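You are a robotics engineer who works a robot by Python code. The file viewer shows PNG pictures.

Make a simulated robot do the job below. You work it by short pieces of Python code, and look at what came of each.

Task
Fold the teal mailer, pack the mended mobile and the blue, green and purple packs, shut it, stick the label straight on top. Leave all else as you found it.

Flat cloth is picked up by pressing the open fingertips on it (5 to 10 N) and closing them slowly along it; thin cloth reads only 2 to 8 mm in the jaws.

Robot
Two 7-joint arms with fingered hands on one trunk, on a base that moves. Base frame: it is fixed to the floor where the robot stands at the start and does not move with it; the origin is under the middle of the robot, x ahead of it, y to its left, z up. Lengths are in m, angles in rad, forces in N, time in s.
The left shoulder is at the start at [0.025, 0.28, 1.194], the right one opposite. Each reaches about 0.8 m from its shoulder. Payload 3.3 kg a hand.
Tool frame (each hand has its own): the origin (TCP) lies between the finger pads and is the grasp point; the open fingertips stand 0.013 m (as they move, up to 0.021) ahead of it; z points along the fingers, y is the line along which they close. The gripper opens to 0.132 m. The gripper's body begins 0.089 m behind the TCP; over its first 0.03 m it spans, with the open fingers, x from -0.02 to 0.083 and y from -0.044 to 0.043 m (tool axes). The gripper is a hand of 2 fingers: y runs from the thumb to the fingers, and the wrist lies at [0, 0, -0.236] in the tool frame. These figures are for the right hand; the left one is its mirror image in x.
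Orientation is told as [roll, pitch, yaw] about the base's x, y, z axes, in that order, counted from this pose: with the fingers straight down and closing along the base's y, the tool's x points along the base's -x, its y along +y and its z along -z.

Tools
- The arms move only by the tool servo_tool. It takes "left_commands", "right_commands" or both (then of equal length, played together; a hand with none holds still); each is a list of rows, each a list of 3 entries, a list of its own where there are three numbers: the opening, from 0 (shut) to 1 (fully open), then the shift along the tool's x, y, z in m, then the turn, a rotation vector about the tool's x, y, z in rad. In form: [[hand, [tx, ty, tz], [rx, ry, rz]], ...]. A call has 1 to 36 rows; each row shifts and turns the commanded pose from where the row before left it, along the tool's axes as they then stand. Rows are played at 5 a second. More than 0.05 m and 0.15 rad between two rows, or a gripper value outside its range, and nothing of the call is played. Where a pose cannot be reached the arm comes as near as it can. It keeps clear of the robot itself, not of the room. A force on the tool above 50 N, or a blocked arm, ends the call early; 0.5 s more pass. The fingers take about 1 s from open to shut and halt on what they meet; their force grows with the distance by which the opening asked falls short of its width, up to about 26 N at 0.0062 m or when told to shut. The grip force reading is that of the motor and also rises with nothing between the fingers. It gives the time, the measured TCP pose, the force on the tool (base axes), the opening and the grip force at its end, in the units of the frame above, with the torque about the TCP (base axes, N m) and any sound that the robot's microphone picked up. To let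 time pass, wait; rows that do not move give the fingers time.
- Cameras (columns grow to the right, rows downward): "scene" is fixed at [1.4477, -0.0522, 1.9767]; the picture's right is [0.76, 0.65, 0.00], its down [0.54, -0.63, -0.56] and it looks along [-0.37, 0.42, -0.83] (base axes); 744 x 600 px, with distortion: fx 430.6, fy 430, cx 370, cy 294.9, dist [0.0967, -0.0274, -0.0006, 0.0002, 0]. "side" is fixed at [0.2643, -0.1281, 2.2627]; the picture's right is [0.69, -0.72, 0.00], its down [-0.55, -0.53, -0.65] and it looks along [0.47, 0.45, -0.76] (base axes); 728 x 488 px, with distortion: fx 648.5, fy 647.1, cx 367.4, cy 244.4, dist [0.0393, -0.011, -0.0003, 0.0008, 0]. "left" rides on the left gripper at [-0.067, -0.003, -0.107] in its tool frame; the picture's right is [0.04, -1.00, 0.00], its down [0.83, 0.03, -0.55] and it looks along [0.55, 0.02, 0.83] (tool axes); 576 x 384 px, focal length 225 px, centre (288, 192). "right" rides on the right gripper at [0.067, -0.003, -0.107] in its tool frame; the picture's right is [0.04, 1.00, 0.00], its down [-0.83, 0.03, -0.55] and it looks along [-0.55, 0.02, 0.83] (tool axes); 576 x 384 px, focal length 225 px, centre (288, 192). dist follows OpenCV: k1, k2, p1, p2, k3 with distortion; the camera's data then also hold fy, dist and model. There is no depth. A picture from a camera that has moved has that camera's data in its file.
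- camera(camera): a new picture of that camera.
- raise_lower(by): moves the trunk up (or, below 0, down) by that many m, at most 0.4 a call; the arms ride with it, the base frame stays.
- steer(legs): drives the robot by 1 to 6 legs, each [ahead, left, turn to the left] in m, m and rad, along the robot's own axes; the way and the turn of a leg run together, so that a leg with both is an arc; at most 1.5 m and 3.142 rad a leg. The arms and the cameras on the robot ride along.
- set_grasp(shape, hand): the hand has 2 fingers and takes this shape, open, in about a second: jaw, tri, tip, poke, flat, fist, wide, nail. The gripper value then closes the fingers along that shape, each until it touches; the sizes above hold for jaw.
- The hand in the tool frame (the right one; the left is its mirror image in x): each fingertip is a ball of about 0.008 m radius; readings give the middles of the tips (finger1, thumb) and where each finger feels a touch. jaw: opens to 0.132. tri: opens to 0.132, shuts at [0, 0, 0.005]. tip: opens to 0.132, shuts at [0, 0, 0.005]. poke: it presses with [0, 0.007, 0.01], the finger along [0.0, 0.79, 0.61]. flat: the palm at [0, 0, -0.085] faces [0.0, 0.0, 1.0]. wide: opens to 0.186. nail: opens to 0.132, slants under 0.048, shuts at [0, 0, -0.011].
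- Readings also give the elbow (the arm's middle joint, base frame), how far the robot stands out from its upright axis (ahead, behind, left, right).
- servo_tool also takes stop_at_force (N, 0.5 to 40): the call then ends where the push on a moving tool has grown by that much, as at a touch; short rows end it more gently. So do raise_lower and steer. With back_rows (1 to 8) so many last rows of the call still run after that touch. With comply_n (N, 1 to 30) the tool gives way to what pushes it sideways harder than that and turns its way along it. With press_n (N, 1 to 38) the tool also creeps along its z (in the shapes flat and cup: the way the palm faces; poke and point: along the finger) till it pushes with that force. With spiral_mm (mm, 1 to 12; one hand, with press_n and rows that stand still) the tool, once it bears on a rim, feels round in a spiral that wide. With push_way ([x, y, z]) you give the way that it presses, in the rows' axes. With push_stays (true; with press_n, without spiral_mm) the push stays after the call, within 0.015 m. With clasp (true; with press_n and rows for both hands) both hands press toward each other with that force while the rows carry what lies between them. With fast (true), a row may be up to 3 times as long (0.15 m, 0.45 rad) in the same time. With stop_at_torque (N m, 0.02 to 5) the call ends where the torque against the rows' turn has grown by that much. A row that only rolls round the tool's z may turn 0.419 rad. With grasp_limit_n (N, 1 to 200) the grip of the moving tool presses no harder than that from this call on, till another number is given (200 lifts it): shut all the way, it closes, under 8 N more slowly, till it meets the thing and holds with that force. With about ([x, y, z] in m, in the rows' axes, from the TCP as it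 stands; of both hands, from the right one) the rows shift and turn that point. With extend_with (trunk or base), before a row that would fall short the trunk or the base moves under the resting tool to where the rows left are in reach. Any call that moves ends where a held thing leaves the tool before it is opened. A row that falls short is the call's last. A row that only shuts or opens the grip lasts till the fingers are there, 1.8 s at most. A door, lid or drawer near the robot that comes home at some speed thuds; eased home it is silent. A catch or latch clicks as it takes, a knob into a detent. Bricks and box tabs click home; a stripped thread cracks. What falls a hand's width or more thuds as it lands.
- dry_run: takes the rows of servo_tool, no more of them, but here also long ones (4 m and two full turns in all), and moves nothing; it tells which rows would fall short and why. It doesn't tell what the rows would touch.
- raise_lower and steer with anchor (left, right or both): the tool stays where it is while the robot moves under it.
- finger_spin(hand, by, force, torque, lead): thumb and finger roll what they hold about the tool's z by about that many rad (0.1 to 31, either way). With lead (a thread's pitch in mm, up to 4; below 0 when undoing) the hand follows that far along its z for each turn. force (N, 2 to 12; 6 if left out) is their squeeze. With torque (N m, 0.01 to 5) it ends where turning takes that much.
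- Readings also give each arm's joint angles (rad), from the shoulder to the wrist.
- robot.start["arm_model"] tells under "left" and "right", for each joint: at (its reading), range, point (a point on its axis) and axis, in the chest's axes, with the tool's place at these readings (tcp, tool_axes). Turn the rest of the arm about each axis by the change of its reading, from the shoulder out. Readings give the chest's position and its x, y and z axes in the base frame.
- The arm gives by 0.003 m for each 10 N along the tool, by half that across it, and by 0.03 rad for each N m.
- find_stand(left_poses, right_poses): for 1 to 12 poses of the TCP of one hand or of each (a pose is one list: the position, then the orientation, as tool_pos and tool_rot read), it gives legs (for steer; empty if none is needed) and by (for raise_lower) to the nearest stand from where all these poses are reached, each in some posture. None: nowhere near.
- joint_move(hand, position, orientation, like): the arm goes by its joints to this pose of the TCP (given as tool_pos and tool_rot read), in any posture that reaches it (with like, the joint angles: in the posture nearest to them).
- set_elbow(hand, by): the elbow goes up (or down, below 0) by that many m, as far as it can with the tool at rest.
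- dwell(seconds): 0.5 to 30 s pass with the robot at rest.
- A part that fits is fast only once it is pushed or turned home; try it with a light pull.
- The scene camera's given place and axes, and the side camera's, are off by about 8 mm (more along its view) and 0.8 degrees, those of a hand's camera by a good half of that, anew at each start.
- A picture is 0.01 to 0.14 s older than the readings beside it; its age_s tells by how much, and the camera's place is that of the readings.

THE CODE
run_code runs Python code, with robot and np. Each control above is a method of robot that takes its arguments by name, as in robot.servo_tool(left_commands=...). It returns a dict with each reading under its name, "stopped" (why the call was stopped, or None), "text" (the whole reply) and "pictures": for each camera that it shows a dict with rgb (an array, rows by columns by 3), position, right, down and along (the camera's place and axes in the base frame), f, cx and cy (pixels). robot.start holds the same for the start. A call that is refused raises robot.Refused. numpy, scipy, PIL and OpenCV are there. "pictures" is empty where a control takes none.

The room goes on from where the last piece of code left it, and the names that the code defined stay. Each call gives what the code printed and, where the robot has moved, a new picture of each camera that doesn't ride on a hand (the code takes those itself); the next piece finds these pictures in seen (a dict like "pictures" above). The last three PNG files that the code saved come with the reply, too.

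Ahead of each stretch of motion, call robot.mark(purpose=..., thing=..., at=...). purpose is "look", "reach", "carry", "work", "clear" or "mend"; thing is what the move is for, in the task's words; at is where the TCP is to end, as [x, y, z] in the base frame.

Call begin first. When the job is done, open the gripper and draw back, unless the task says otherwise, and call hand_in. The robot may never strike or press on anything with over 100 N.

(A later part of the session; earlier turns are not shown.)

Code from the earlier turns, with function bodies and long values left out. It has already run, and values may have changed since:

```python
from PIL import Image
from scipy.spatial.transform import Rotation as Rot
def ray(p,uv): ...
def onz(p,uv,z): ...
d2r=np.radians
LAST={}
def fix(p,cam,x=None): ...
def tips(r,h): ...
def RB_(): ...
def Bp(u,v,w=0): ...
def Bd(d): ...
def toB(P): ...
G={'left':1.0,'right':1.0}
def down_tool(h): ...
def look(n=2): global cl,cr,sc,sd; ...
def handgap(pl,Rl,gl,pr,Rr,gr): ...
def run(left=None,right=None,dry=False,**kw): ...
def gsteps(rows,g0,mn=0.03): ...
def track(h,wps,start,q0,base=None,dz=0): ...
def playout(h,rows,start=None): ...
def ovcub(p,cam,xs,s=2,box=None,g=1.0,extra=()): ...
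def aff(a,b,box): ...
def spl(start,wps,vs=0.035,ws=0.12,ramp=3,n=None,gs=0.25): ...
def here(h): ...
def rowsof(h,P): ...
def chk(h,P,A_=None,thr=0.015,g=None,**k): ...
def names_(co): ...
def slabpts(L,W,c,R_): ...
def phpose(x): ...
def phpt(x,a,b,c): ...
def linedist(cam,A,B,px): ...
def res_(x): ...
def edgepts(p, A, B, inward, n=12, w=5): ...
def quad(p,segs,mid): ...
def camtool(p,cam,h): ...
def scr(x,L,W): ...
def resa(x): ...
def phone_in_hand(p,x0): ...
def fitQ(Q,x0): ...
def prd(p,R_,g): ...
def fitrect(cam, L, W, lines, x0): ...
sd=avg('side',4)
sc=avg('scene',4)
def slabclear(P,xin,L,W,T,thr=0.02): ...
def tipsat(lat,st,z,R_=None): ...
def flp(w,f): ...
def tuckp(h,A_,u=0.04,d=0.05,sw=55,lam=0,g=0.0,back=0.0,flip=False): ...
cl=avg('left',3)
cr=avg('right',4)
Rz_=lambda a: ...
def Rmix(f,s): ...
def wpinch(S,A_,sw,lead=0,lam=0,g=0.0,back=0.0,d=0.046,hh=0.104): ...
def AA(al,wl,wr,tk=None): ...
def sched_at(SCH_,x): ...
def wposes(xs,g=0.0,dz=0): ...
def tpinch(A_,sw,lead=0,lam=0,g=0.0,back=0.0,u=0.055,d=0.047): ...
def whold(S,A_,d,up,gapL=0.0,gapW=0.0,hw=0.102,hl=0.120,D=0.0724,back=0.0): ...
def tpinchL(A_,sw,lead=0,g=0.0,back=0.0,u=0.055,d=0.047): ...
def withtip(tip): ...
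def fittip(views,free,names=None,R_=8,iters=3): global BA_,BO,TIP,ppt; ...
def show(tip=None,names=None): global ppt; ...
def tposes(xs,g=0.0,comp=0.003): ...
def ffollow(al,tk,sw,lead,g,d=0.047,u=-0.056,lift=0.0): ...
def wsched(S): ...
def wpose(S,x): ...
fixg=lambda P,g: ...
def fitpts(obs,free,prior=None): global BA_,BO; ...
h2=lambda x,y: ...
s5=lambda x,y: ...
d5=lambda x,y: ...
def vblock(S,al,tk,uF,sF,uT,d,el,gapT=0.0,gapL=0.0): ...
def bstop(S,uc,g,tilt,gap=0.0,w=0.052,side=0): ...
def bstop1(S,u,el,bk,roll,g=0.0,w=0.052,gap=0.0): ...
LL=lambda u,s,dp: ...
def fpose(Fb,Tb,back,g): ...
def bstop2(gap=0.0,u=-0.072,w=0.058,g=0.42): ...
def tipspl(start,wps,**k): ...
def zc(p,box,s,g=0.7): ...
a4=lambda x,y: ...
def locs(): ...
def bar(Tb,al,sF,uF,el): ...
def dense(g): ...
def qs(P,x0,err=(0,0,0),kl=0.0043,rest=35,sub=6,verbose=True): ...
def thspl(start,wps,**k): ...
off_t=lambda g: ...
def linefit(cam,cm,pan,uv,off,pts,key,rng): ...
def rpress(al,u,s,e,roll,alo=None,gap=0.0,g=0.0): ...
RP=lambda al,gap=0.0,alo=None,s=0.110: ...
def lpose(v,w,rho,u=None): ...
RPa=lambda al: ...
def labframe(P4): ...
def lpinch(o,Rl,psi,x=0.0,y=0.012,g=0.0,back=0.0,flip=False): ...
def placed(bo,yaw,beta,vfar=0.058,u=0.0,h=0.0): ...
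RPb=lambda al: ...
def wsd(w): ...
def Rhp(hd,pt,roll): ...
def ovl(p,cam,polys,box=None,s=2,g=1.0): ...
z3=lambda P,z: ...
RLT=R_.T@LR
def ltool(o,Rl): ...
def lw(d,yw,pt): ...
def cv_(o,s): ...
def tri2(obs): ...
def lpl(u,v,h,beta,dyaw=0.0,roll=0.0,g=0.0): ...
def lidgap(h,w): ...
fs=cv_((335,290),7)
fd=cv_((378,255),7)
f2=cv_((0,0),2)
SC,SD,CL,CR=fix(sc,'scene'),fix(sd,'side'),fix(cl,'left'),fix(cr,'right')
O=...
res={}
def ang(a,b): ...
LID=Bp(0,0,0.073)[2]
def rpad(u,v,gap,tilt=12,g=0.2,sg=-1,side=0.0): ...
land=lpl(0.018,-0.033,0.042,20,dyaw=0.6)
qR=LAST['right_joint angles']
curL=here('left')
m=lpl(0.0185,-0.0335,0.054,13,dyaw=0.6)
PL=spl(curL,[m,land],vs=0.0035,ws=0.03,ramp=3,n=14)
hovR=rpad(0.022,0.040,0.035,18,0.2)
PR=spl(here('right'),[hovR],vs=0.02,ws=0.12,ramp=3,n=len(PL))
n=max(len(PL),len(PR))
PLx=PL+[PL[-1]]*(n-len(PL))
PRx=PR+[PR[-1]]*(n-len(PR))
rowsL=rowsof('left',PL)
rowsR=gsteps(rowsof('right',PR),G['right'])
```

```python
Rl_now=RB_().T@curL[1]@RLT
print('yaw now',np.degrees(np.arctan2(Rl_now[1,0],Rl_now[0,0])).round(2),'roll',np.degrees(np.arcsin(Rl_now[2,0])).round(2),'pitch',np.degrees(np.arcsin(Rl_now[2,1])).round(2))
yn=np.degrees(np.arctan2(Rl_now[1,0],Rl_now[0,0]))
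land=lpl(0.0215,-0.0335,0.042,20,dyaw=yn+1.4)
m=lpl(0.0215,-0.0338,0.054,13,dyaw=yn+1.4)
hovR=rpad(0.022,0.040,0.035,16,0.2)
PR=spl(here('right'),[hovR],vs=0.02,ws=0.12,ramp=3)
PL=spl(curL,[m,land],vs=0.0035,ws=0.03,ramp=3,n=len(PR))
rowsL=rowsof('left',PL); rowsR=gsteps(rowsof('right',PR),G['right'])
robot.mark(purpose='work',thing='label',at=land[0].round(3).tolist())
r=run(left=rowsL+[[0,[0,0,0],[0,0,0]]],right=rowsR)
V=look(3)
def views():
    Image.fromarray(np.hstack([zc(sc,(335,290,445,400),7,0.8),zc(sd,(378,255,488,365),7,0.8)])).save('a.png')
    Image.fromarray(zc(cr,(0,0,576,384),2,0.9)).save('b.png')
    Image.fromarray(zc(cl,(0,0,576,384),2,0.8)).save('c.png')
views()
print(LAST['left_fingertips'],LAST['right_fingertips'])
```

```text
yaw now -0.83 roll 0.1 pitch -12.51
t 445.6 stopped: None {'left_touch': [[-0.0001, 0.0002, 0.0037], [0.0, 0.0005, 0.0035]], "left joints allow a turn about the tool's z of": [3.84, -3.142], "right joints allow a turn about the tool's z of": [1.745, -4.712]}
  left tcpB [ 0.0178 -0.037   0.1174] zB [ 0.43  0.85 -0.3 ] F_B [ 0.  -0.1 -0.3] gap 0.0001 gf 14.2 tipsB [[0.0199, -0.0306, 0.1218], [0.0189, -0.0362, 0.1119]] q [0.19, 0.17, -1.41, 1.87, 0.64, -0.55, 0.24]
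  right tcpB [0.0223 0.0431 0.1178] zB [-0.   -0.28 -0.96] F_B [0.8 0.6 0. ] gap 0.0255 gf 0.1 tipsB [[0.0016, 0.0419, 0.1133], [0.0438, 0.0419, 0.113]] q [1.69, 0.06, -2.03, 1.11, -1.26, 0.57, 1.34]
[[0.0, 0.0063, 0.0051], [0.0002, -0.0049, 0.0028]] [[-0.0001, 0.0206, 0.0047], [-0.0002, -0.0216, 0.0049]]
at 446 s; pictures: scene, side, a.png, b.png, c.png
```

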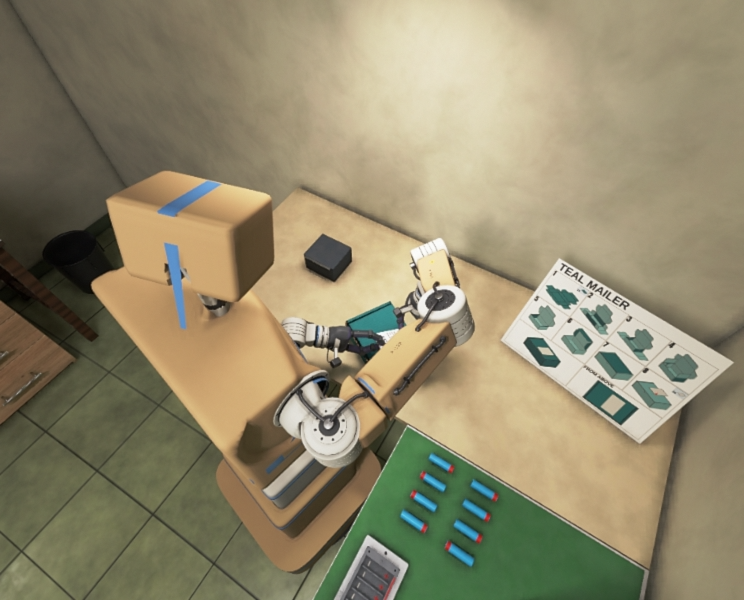

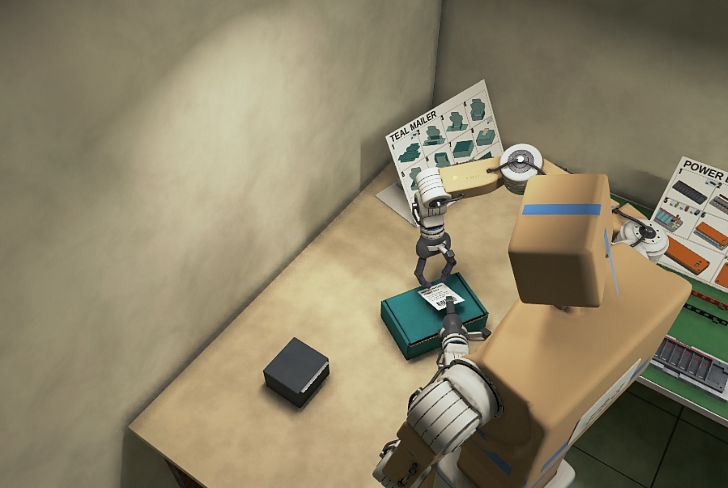

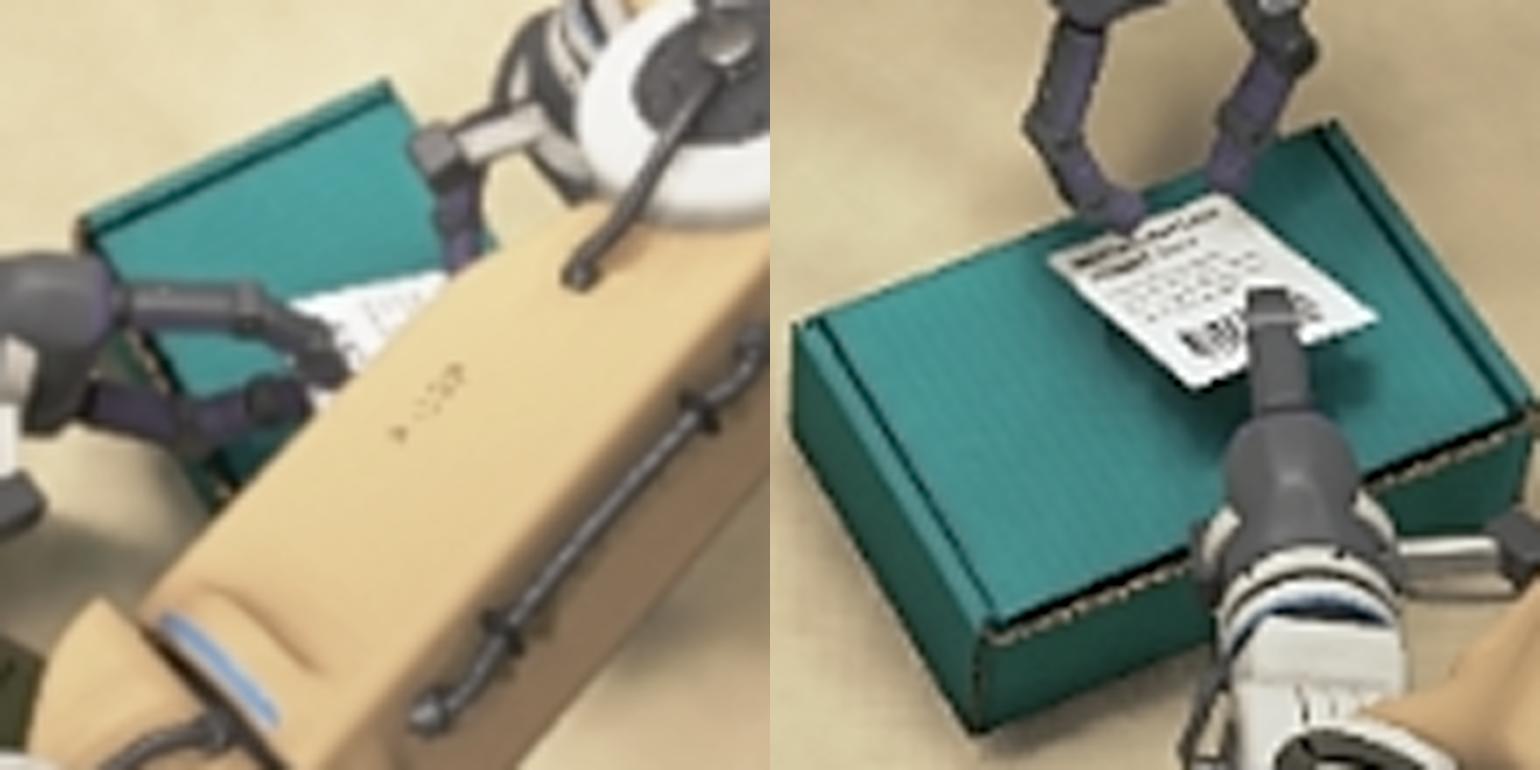

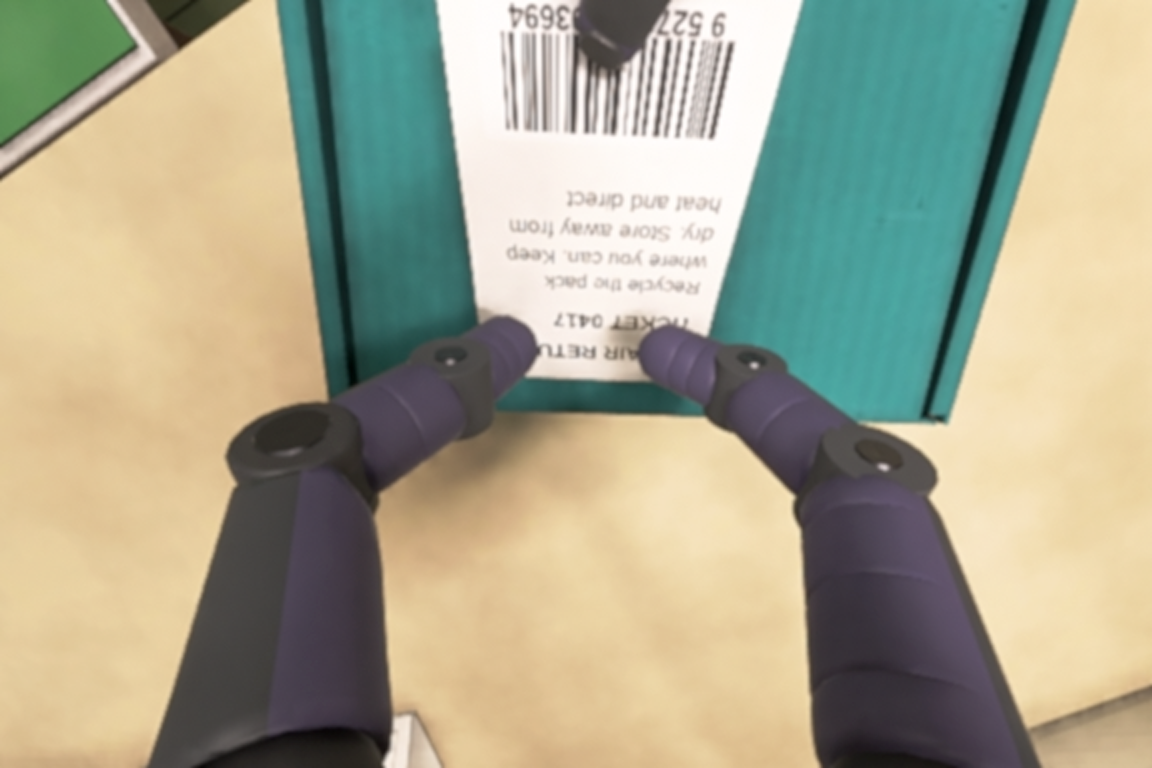

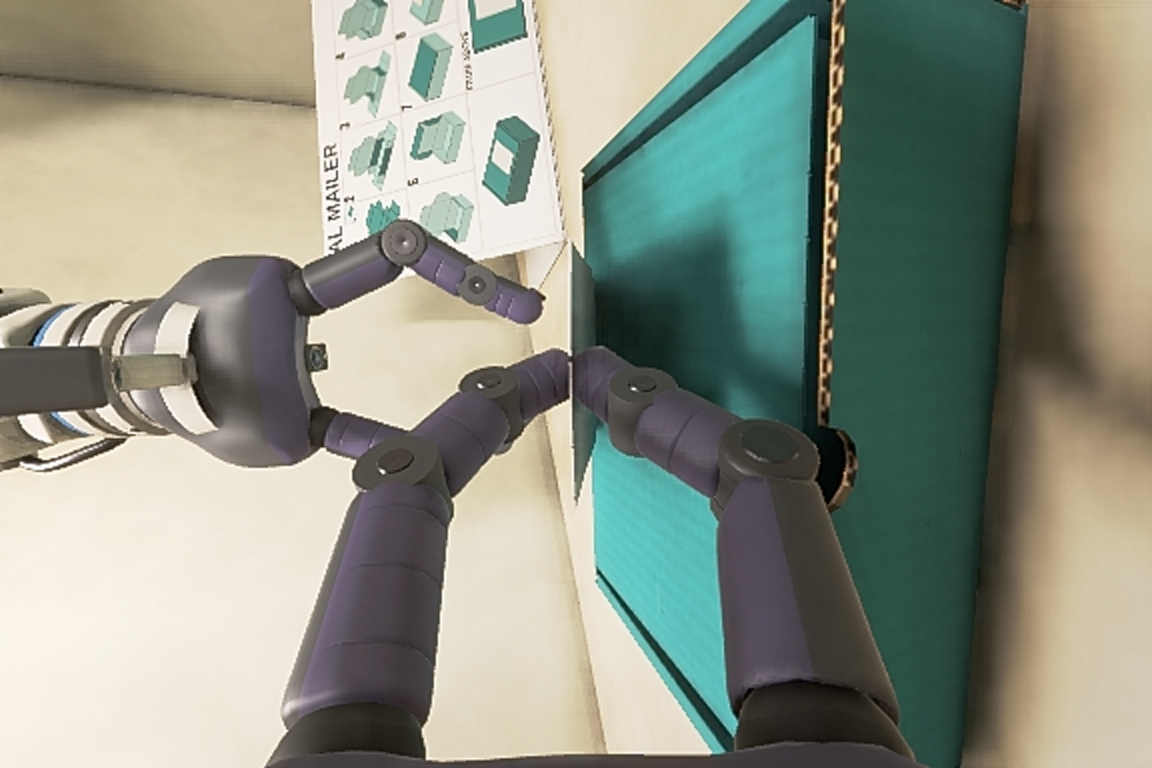

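```python
from scipy.ndimage import map_coordinates
def edge(p,a,b,n=25,w=4.0,ch=0):
    """subpixel edge near the segment a-b (pixels): points of strongest gradient"""
    a,b=np.array(a,float),np.array(b,float); d=(b-a)/np.linalg.norm(b-a); nn=np.array([-d[1],d[0]]); I=p['rgb'][...,ch].astype(float)
    s=np.arange(-w,w+.01,.25); out=[]
    for t in np.linspace(0,1,n):
        c=a+(b-a)*t; Q=c+s[:,None]*nn; val=map_coordinates(I,[Q[:,1],Q[:,0]],order=3,mode='nearest'); g_=np.abs(np.gradient(val)); k=g_.argmax()
        wv=np.maximum(g_-0.4*g_[k],0)*(np.abs(s-s[k])<2); out.append(c+nn*(wv@s)/wv.sum())
    return np.array(out)
def bline(p,pts,w_=0.073):
    Q=toB(onz(p,pts,Bp(0,0,w_)[2]))[:,:2]; c=Q.mean(0); d=np.linalg.svd(Q-c)[2][0]; return c.round(4),round(float((np.degrees(np.arctan2(d[1],d[0]))+45)%90-45),2),round(float(np.std((Q-c)@[-d[1],d[0]])*1000),2)
SC,SD,CL,CR=fix(sc,'scene'),fix(sd,'side'),fix(cl,'left'),fix(cr,'right')
print('label far',bline(CR,edge(CR,f2(540,377),f2(635,380))))
print('lid back',bline(CR,edge(CR,f2(505,411),f2(695,416))),bline(CR,np.vstack([edge(CR,f2(505,411),f2(695,416)),edge(CR,f2(875,421),f2(915,421))])))
print('lid left',bline(CR,edge(CR,f2(1022,10),f2(928,395),ch=1,w=2.5)),'lid right',bline(CR,edge(CR,f2(326,10),f2(356,370),ch=1,w=2.5)))
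print('wall left',bline(CR,edge(CR,f2(1073,10),f2(952,410)),0.076),'wall right',bline(CR,edge(CR,f2(278,10),f2(329,390)),0.076))
# label side edges on its sloping plane
def onplane(p,pts,o,n):
    d=ray(p,pts); t=((o-p['position'])@n)/(d@n); return p['position']+d*t[:,None]
pin=tips(LAST,'left').mean(0); far=Bp(0.02,0.058,0.073); sl=(far-pin); sl-=Bd(1,0,0)*(sl@Bd(1,0,0)); nrm=np.cross(Bd(1,0,0),sl); nrm/=np.linalg.norm(nrm)
for nm2,a,b in(('L',f2(800,8),f2(712,330)),('R',f2(438,8),f2(477,315))):
    Q=toB(onplane(CR,edge(CR,a,b),pin,nrm)); print(nm2,Q[[0,6,12,18,24]].round(4).tolist())
for n,obs in dict(FL=[fd(1047-770,256)],FR=[fd(1227-770,192)]).items(): print(n,toB(onz(SD,obs,LID)).round(4))
for n,obs in dict(NR=[(SD,fd(1381-770,319)),(CL,f2(571,243))],NL=[(SD,fd(1193-770,392)),(CL,f2(576,508))]).items():
    X,e=tri2(obs); print(n,toB(X).round(4),e)
```

```text
label far (array([0.0209, 0.0598]), -0.38, 0.09)
lid back (array([0.0156, 0.0728]), 0.3, 0.12) (array([-0.04  ,  0.0729]), -0.08, 0.58)
lid left (array([-0.1022, -0.002 ]), 1.68, 0.06) lid right (array([0.1022, 0.0024]), -0.89, 0.05)
wall left (array([-0.1124,  0.0002]), 0.21, 0.05) wall right (array([0.1126, 0.0063]), 0.04, 0.05)
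Traceback (most recent call last):
  File "code341", line 20, in <module>
    pin=tips(LAST,'left').mean(0); far=Bp(0.02,0.058,0.073); sl=(far-pin); sl-=Bd(1,0,0)*(sl@Bd(1,0,0)); nrm=np.cross(Bd(1,0,0),sl); nrm/=np.linalg.norm(nrm)
                                                                               ~~^^^^^^^
TypeError: Bd() takes 1 positional argument but 3 were given
at 446 s; pictures: none, as the robot has not moved
```

```python
eu=RB_()[:,0]
pin=tips(LAST,'left').mean(0); far=Bp(0.02,0.0598,0.073); sl=(far-pin); sl-=eu*(sl@eu); nrm=np.cross(eu,sl); nrm/=np.linalg.norm(nrm)
for nm2,a,b in(('L',f2(800,8),f2(712,330)),('R',f2(438,8),f2(477,315))):
    Q=toB(onplane(CR,edge(CR,a,b),pin,nrm)); print(nm2,Q[[0,6,12,18,24]].round(4).tolist())
for n,obs in dict(FL=[fd(1047-770,256)],FR=[fd(1227-770,192)]).items(): print(n,toB(onz(SD,obs,LID)).round(4))
for n,obs in dict(NR=[(SD,fd(1381-770,319)),(CL,f2(571,243))],NL=[(SD,fd(1193-770,392)),(CL,f2(576,508))]).items():
    X,e=tri2(obs); print(n,toB(X).round(4),e)
print(toB(pin))
```

```text
L [[-0.0166, -0.0346, 0.1174], [-0.0168, -0.0219, 0.1115], [-0.0169, -0.0064, 0.1042], [-0.0171, 0.0131, 0.095], [-0.0175, 0.0383, 0.0831]]
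R [[0.058, -0.0316, 0.116], [0.058, -0.0196, 0.1104], [0.0579, -0.0049, 0.1035], [0.0576, 0.0132, 0.0949], [0.0577, 0.0364, 0.084]]
FL [[-0.0188  0.0606  0.073 ]]
FR [[0.0576 0.0588 0.073 ]]
NR [ 0.0571 -0.0455  0.1208] [ 0. -0.  0.  0.]
NL [-0.016  -0.0418  0.1209] [ 0.7 -1.6  0.3  0.3]
[ 0.0194 -0.0334  0.1169]
at 446 s; pictures: none, as the robot has not moved
```

```python
cR=here('right'); cL=here('left')
tb=toB(tips(LAST,'right')).mean(0); print(tb)
def offB(w,d,g=None): return (w[0]+RB_()@np.array(d),w[1],w[2] if g is None else g)
hs=[0.110,0.105,0.100,0.095,0.091,0.0885,0.086,0.0835,0.081,0.079,0.077,0.075]
PR=[offB(cR,[(0.0203-tb[0])*min(1,(i+1)/4),(0.0415-tb[1])*min(1,(i+1)/4),h_-tb[2]]) for i,h_ in enumerate(hs)]
fr=[0,0,0,0.05,0.2,0.45,0.7,0.9,1,1,1,1]
PL=[offB(cL,[0,0.0025*f_,-0.0035*f_]) for f_ in fr]
print(lidgap('left',PL[-1]))
robot.mark(purpose='work',thing='label',at=PR[8][0].round(3).tolist())
r=run(left=rowsof('left',PL),right=rowsof('right',PR),stop_at_force=3)
V=look(2); views()
```

```text
[0.0227 0.0419 0.1131]
('t2', 5.3)
t 448.2 stopped: stopped in row 10 (right hand): the force on the tool changed by as much as was asked; the commanded pose now lies on the row's line, as far along as the tool got {'left_touch': [[0.0001, 0.0007, 0.0038], [0.0007, 0.0008, 0.0035]], "left joints allow a turn about the tool's z of": [3.84, -2.967], "right joints allow a turn about the tool's z of": [1.745, -4.712], 'stopped in row 10 (right hand)': "the force on the tool changed by as much as was asked; the commanded pose now lies on the row's line, as far along as the tool got"}
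  left tcpB [ 0.0174 -0.0331  0.1133] zB [ 0.43  0.85 -0.3 ] F_B [ 0.3  1.2 -0.5] gap 0.0001 gf 14.0 tipsB [[0.0195, -0.0267, 0.1177], [0.0184, -0.0323, 0.1078]] q [0.2, 0.17, -1.4, 1.85, 0.62, -0.54, 0.26]
  right tcpB [0.019  0.0437 0.0881] zB [-0.   -0.28 -0.96] F_B [1.  0.2 0.5] gap 0.0268 gf 0.0 tipsB [[-0.0016, 0.0425, 0.0836], [0.0409, 0.0418, 0.0831]] q [1.62, 0.02, -2.07, 1.03, -1.23, 0.55, 1.32]
at 448 s; pictures: scene, side, a.png, b.png, c.png
```

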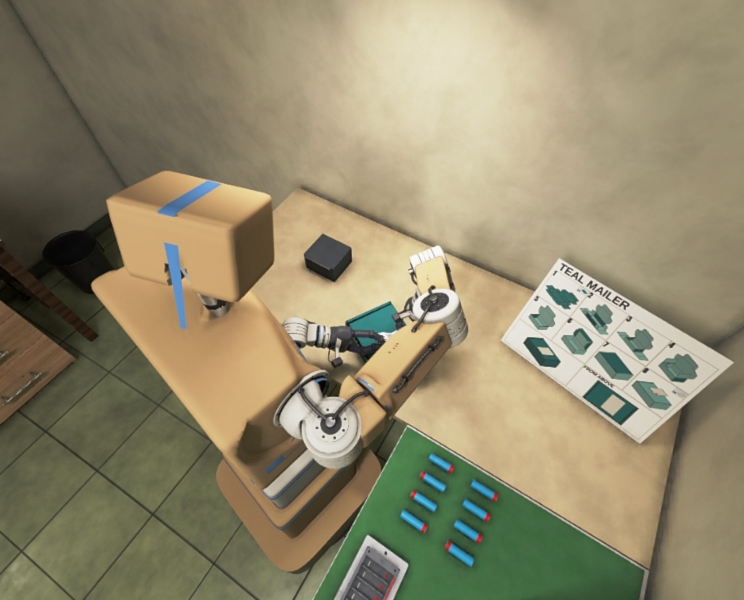

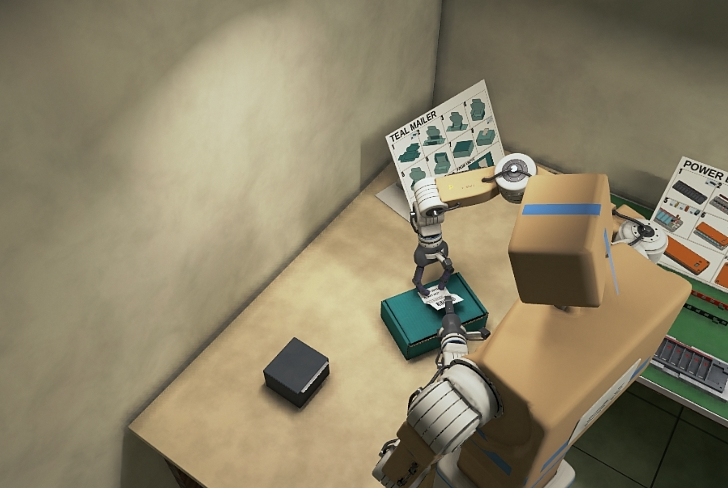

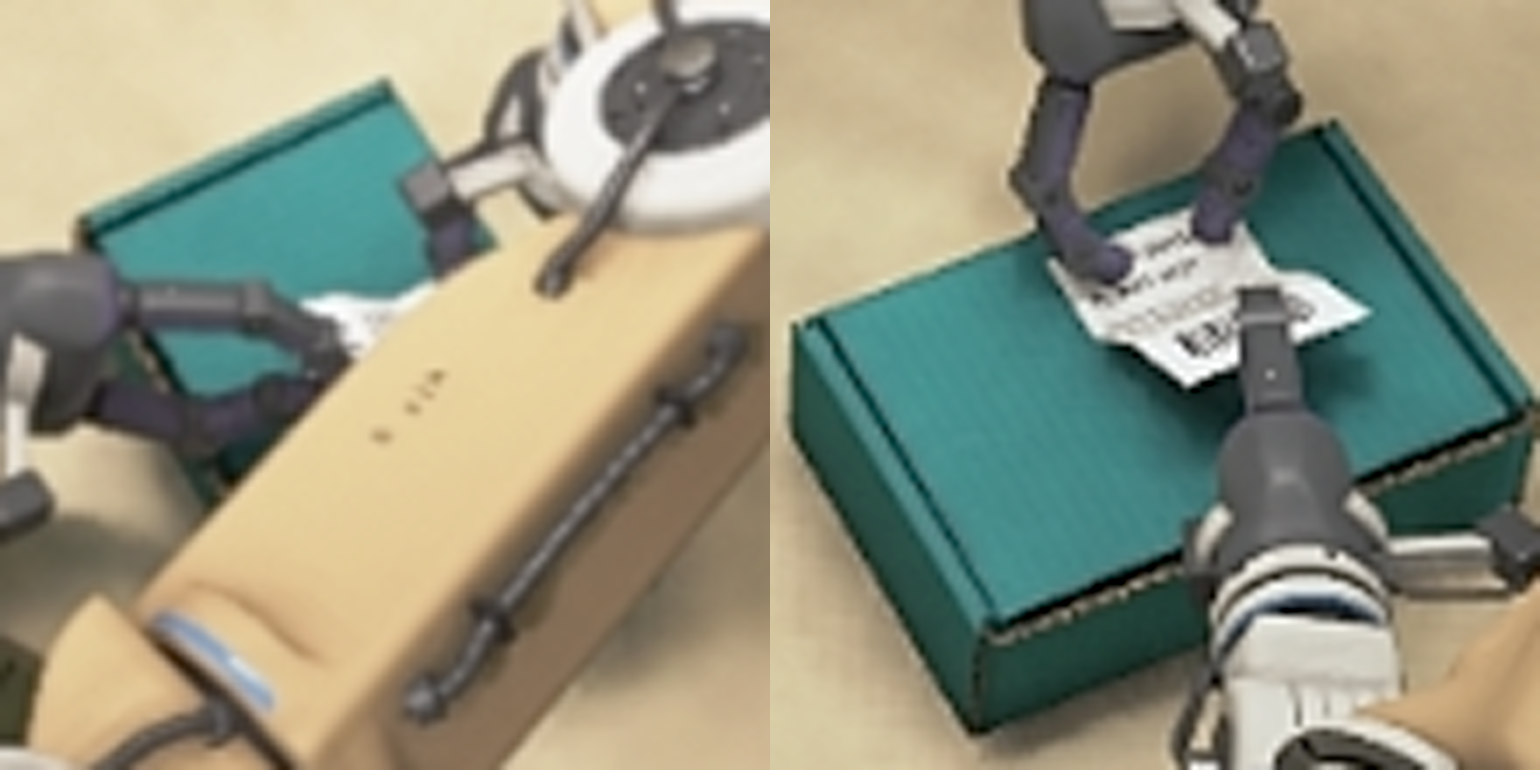

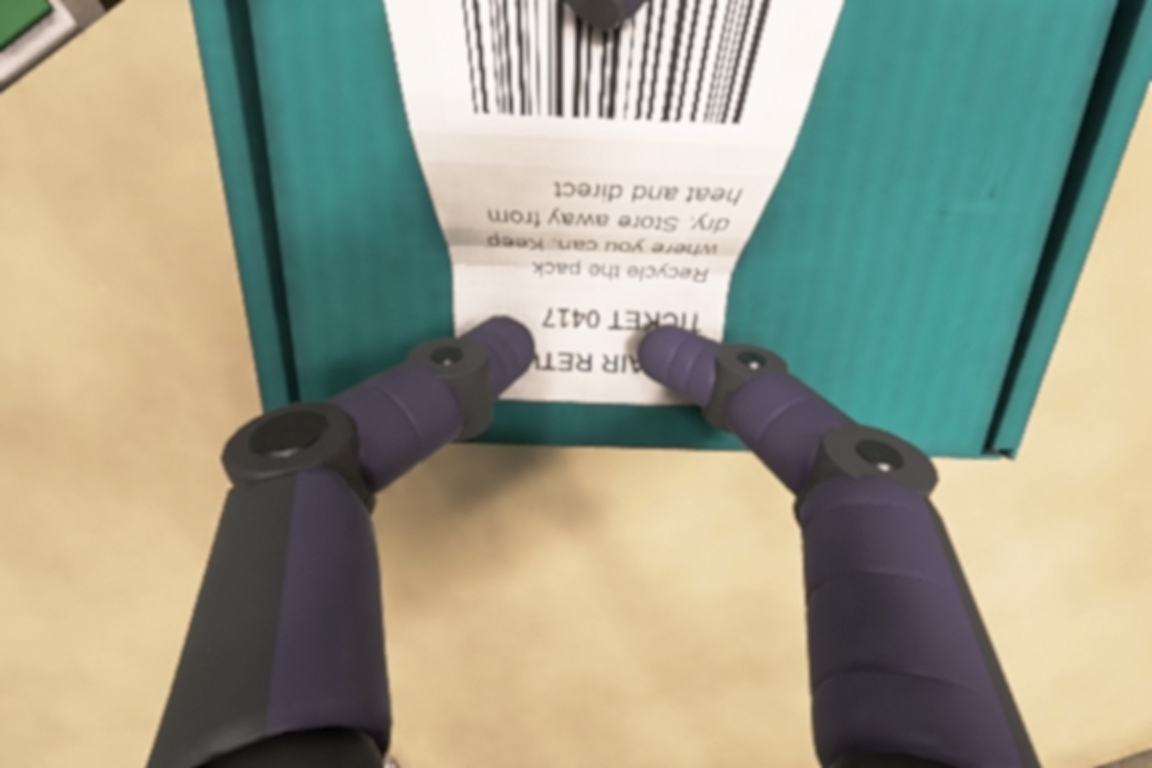

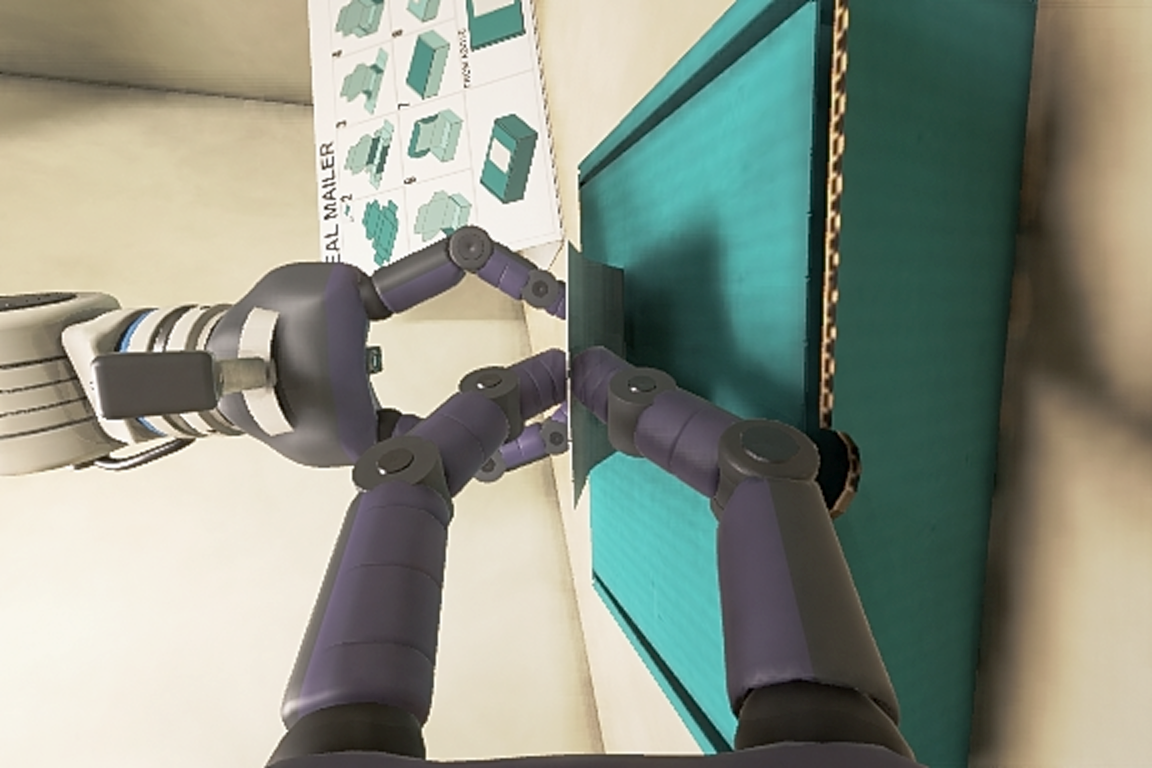

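```python
r=run(right=[[0.2,[0,0,0],[0,0,0]]]*4,press_n=6,push_stays=True,push_way=down_tool('right'))
robot.mark(purpose='clear',thing='label',at=Bp(-0.03,-0.11,0.125).round(3).tolist())
r=run(left=[[0.09,[0,0,0],[0,0,0]]]*3)
V=look(2); views()
```

```text
t 449.4 stopped: None {'left_mean force': [0.1, 1.03, -1.43], 'left_touch': [[-0.0003, 0.0015, 0.0039], [-0.0003, 0.0007, 0.0042]], 'right_mean force': [0.21, -1.3, 5.02], 'right_still pressing with': 6, 'right_touch': [[-0.0048, 0.0196, 0.0148], [-0.0052, -0.0252, 0.014]], "right joints allow a turn about the tool's z of": [1.745, -4.712]}
  right tcpB [0.0181 0.0441 0.0873] zB [-0.   -0.28 -0.96] F_B [ 1.1 -2.3  6.9] gap 0.027 gf 0.0 tipsB [[-0.0025, 0.0429, 0.0828], [0.04, 0.0422, 0.0823]] q [1.62, 0.01, -2.07, 1.01, -1.23, 0.56, 1.31]
t 451.1 stopped: None {'left_mean force': [-1.04, 0.65, -0.34], 'left_touch': [None, [-0.0007, -0.0085, 0.0041]], 'right_mean force': [0.89, -1.6, 6.57], 'right_still pressing with': 6, 'right_touch': [[-0.0052, 0.02, 0.0139], [-0.0047, -0.023, 0.0139]], "left joints allow a turn about the tool's z of": [3.84, -2.967]}
  left tcpB [ 0.0162 -0.0332  0.1147] zB [ 0.43  0.85 -0.3 ] F_B [-0.5  0.5  0. ] gap 0.0145 gf 0.0 tipsB [[0.0189, -0.0245, 0.1269], [0.0186, -0.0339, 0.0965]] q [0.2, 0.17, -1.4, 1.85, 0.62, -0.55, 0.25]
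at 451 s; pictures: scene, side, a.png, b.png, c.png
```

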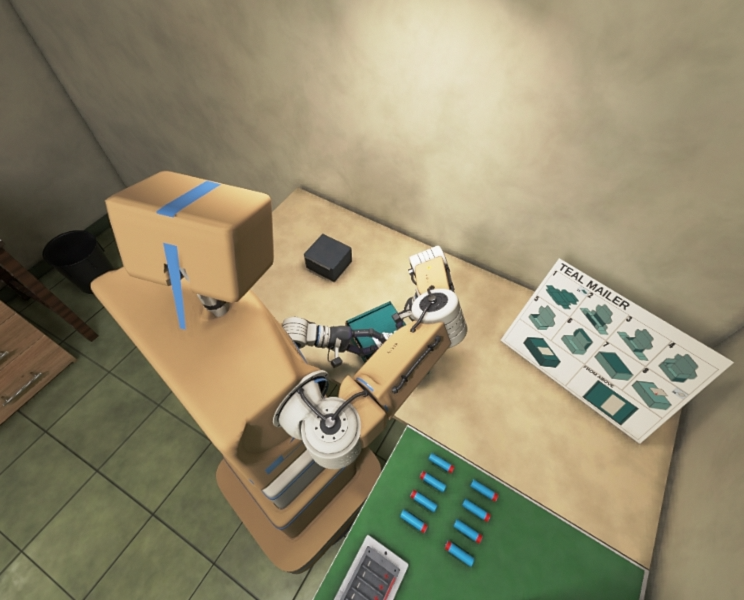

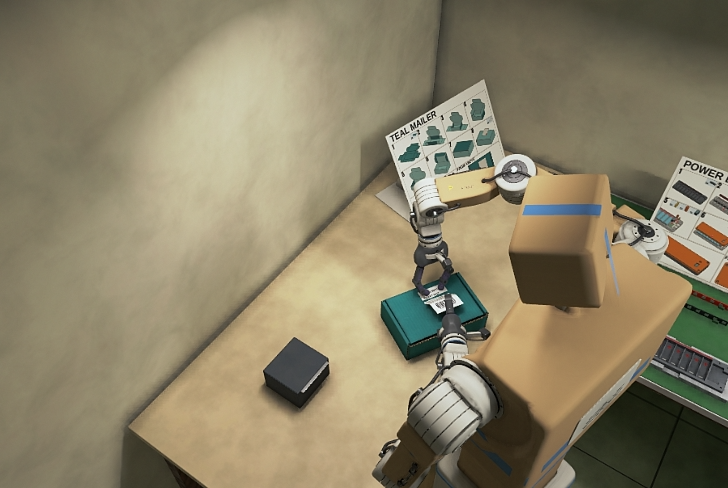

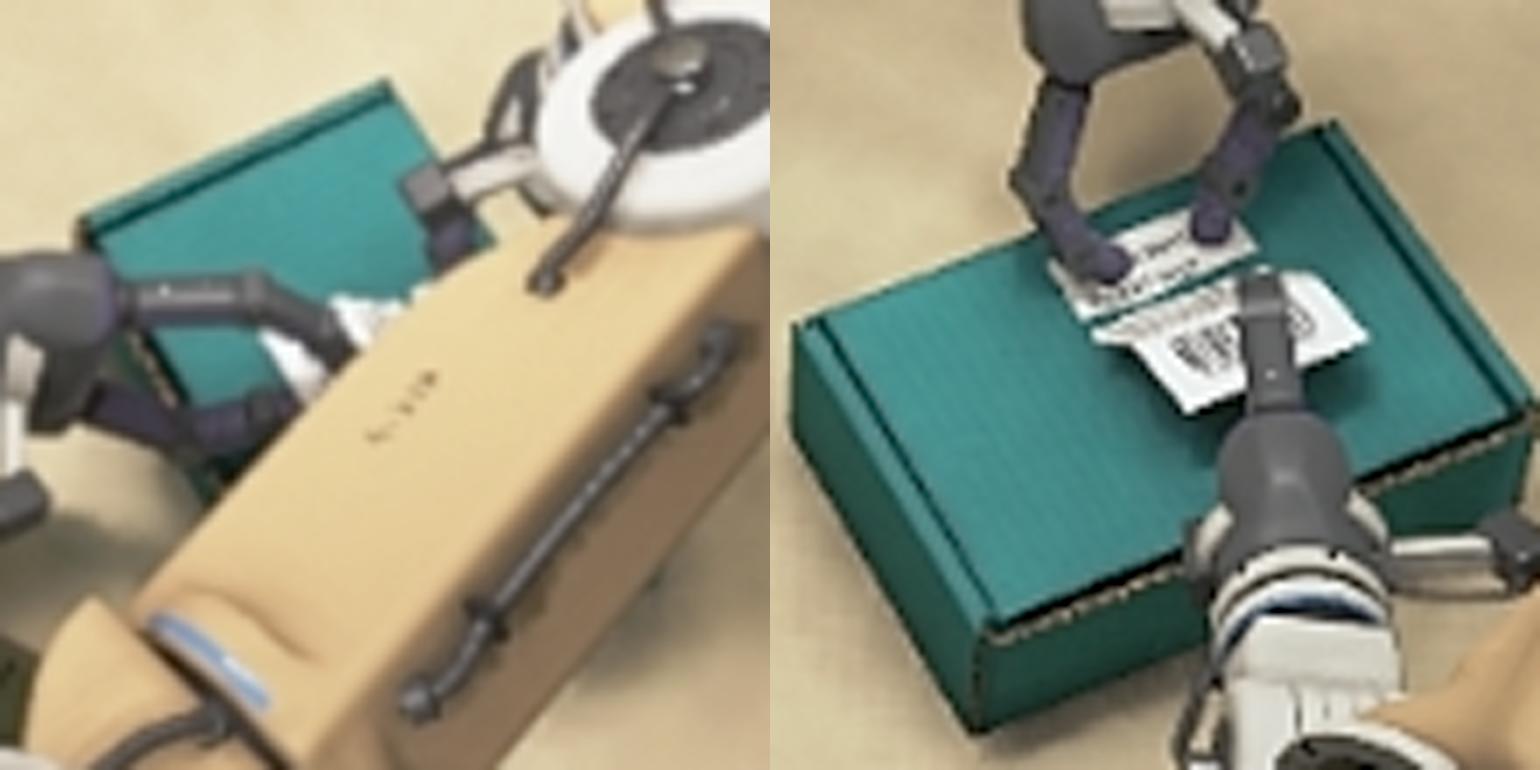

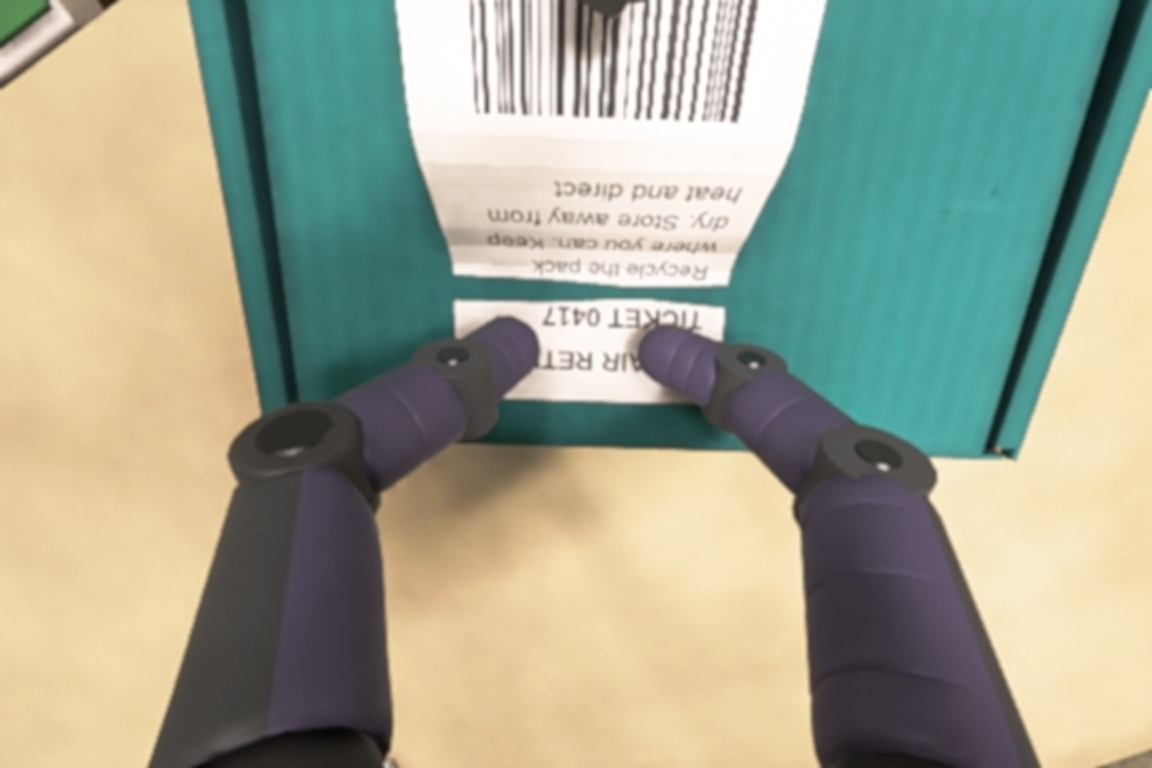

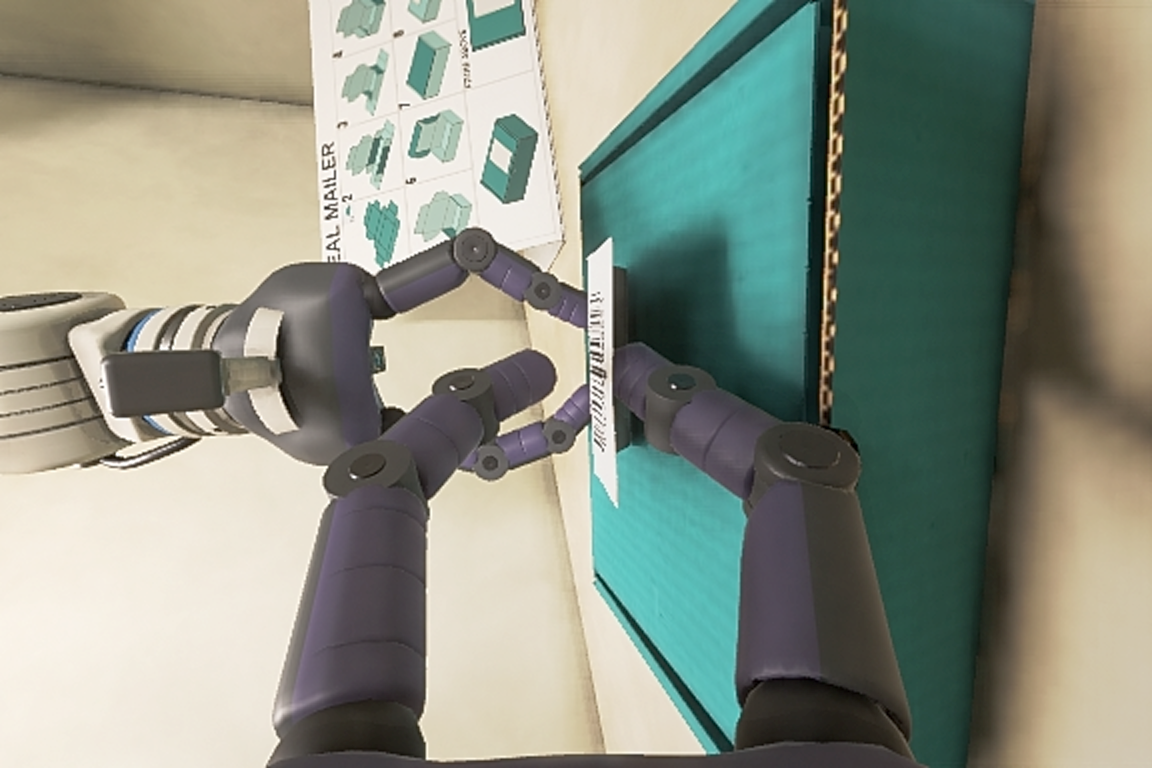

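```python
cL=here('left')
w1=offB(cL,[-0.004,-0.020,0.0005],0.09); w2=offB(cL,[-0.016,-0.040,0.003],0.09)
PL=spl(cL,[w1,w2],vs=0.005,ws=0.03,ramp=2)
print([lidgap('left',(w[0],w[1],0.11)) for w in PL],[round(float(wsd(w)),3) for w in PL])
rowsL=rowsof('left',PL)
r=run(left=rowsL,dry=True)
```

```text
[('t2', 3.4), ('t2', 5.0), ('t1', 7.0), ('t1', 7.9), ('t1', 9.2), ('t1', 10.0), ('t1', 11.4), ('t1', 12.6), ('t1', 14.4), ('t1', 15.5)] [0.324, 0.32, 0.317, 0.313, 0.309, 0.306, 0.301, 0.297, 0.293, 0.291]
DRY 10 every row is in reach
left fingertips at the last pose, as now bent (base frame): [[1.081, 0.366, 0.95], [1.077, 0.356, 0.92]]
at 451 s; pictures: scene, side
```

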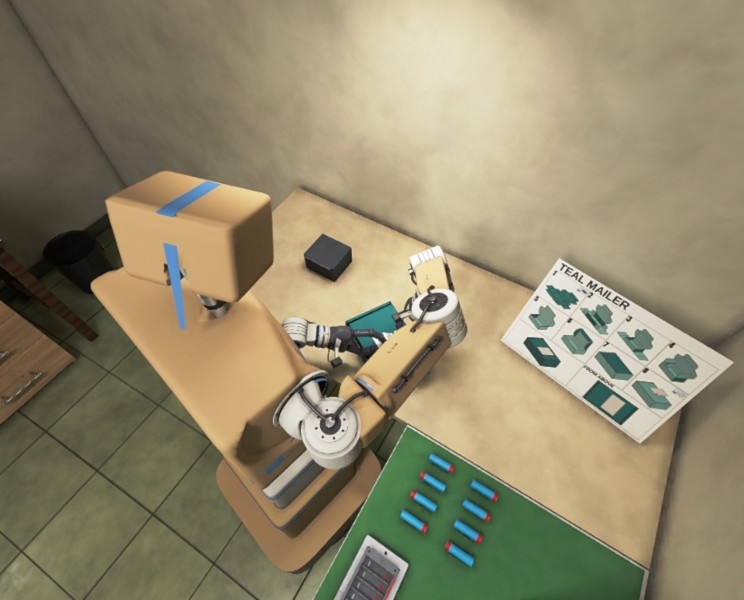

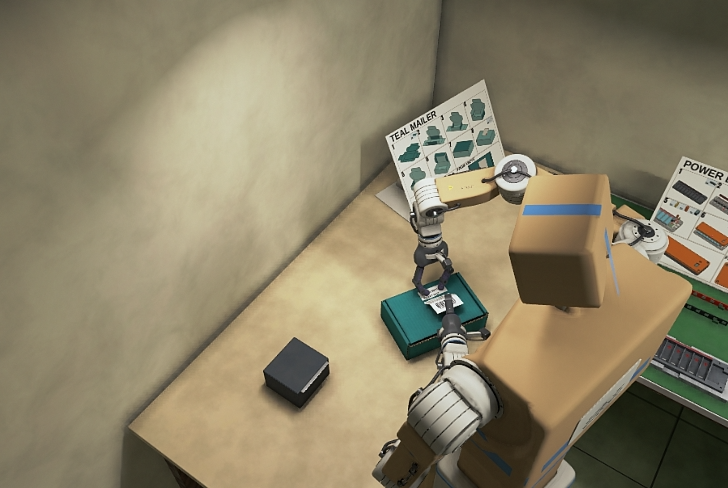

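```python
r=run(left=rowsL,stop_at_force=3)
V=look(2); views()
```

```text
t 452.4 stopped: stopped in row 4 (left hand): the force on the tool changed by as much as was asked; the commanded pose now lies on the row's line, as far along as the tool got {'left_touch': [None, [0.0004, -0.0071, 0.0072]], 'right_still pressing with': 6, 'right_touch': [[-0.0053, 0.021, 0.0152], [-0.0043, -0.0231, 0.0143]], "left joints allow a turn about the tool's z of": [3.84, -3.142], 'stopped in row 4 (left hand)': "the force on the tool changed by as much as was asked; the commanded pose now lies on the row's line, as far along as the tool got"}
  left tcpB [ 0.0154 -0.0399  0.1144] zB [ 0.43  0.85 -0.3 ] F_B [-1.1  0.1 -0.3] gap 0.0115 gf 0.1 tipsB [[0.018, -0.0312, 0.1266], [0.0179, -0.0401, 0.0995]] q [0.18, 0.18, -1.41, 1.87, 0.64, -0.54, 0.23]
at 452 s; pictures: scene, side, a.png, b.png, c.png
```

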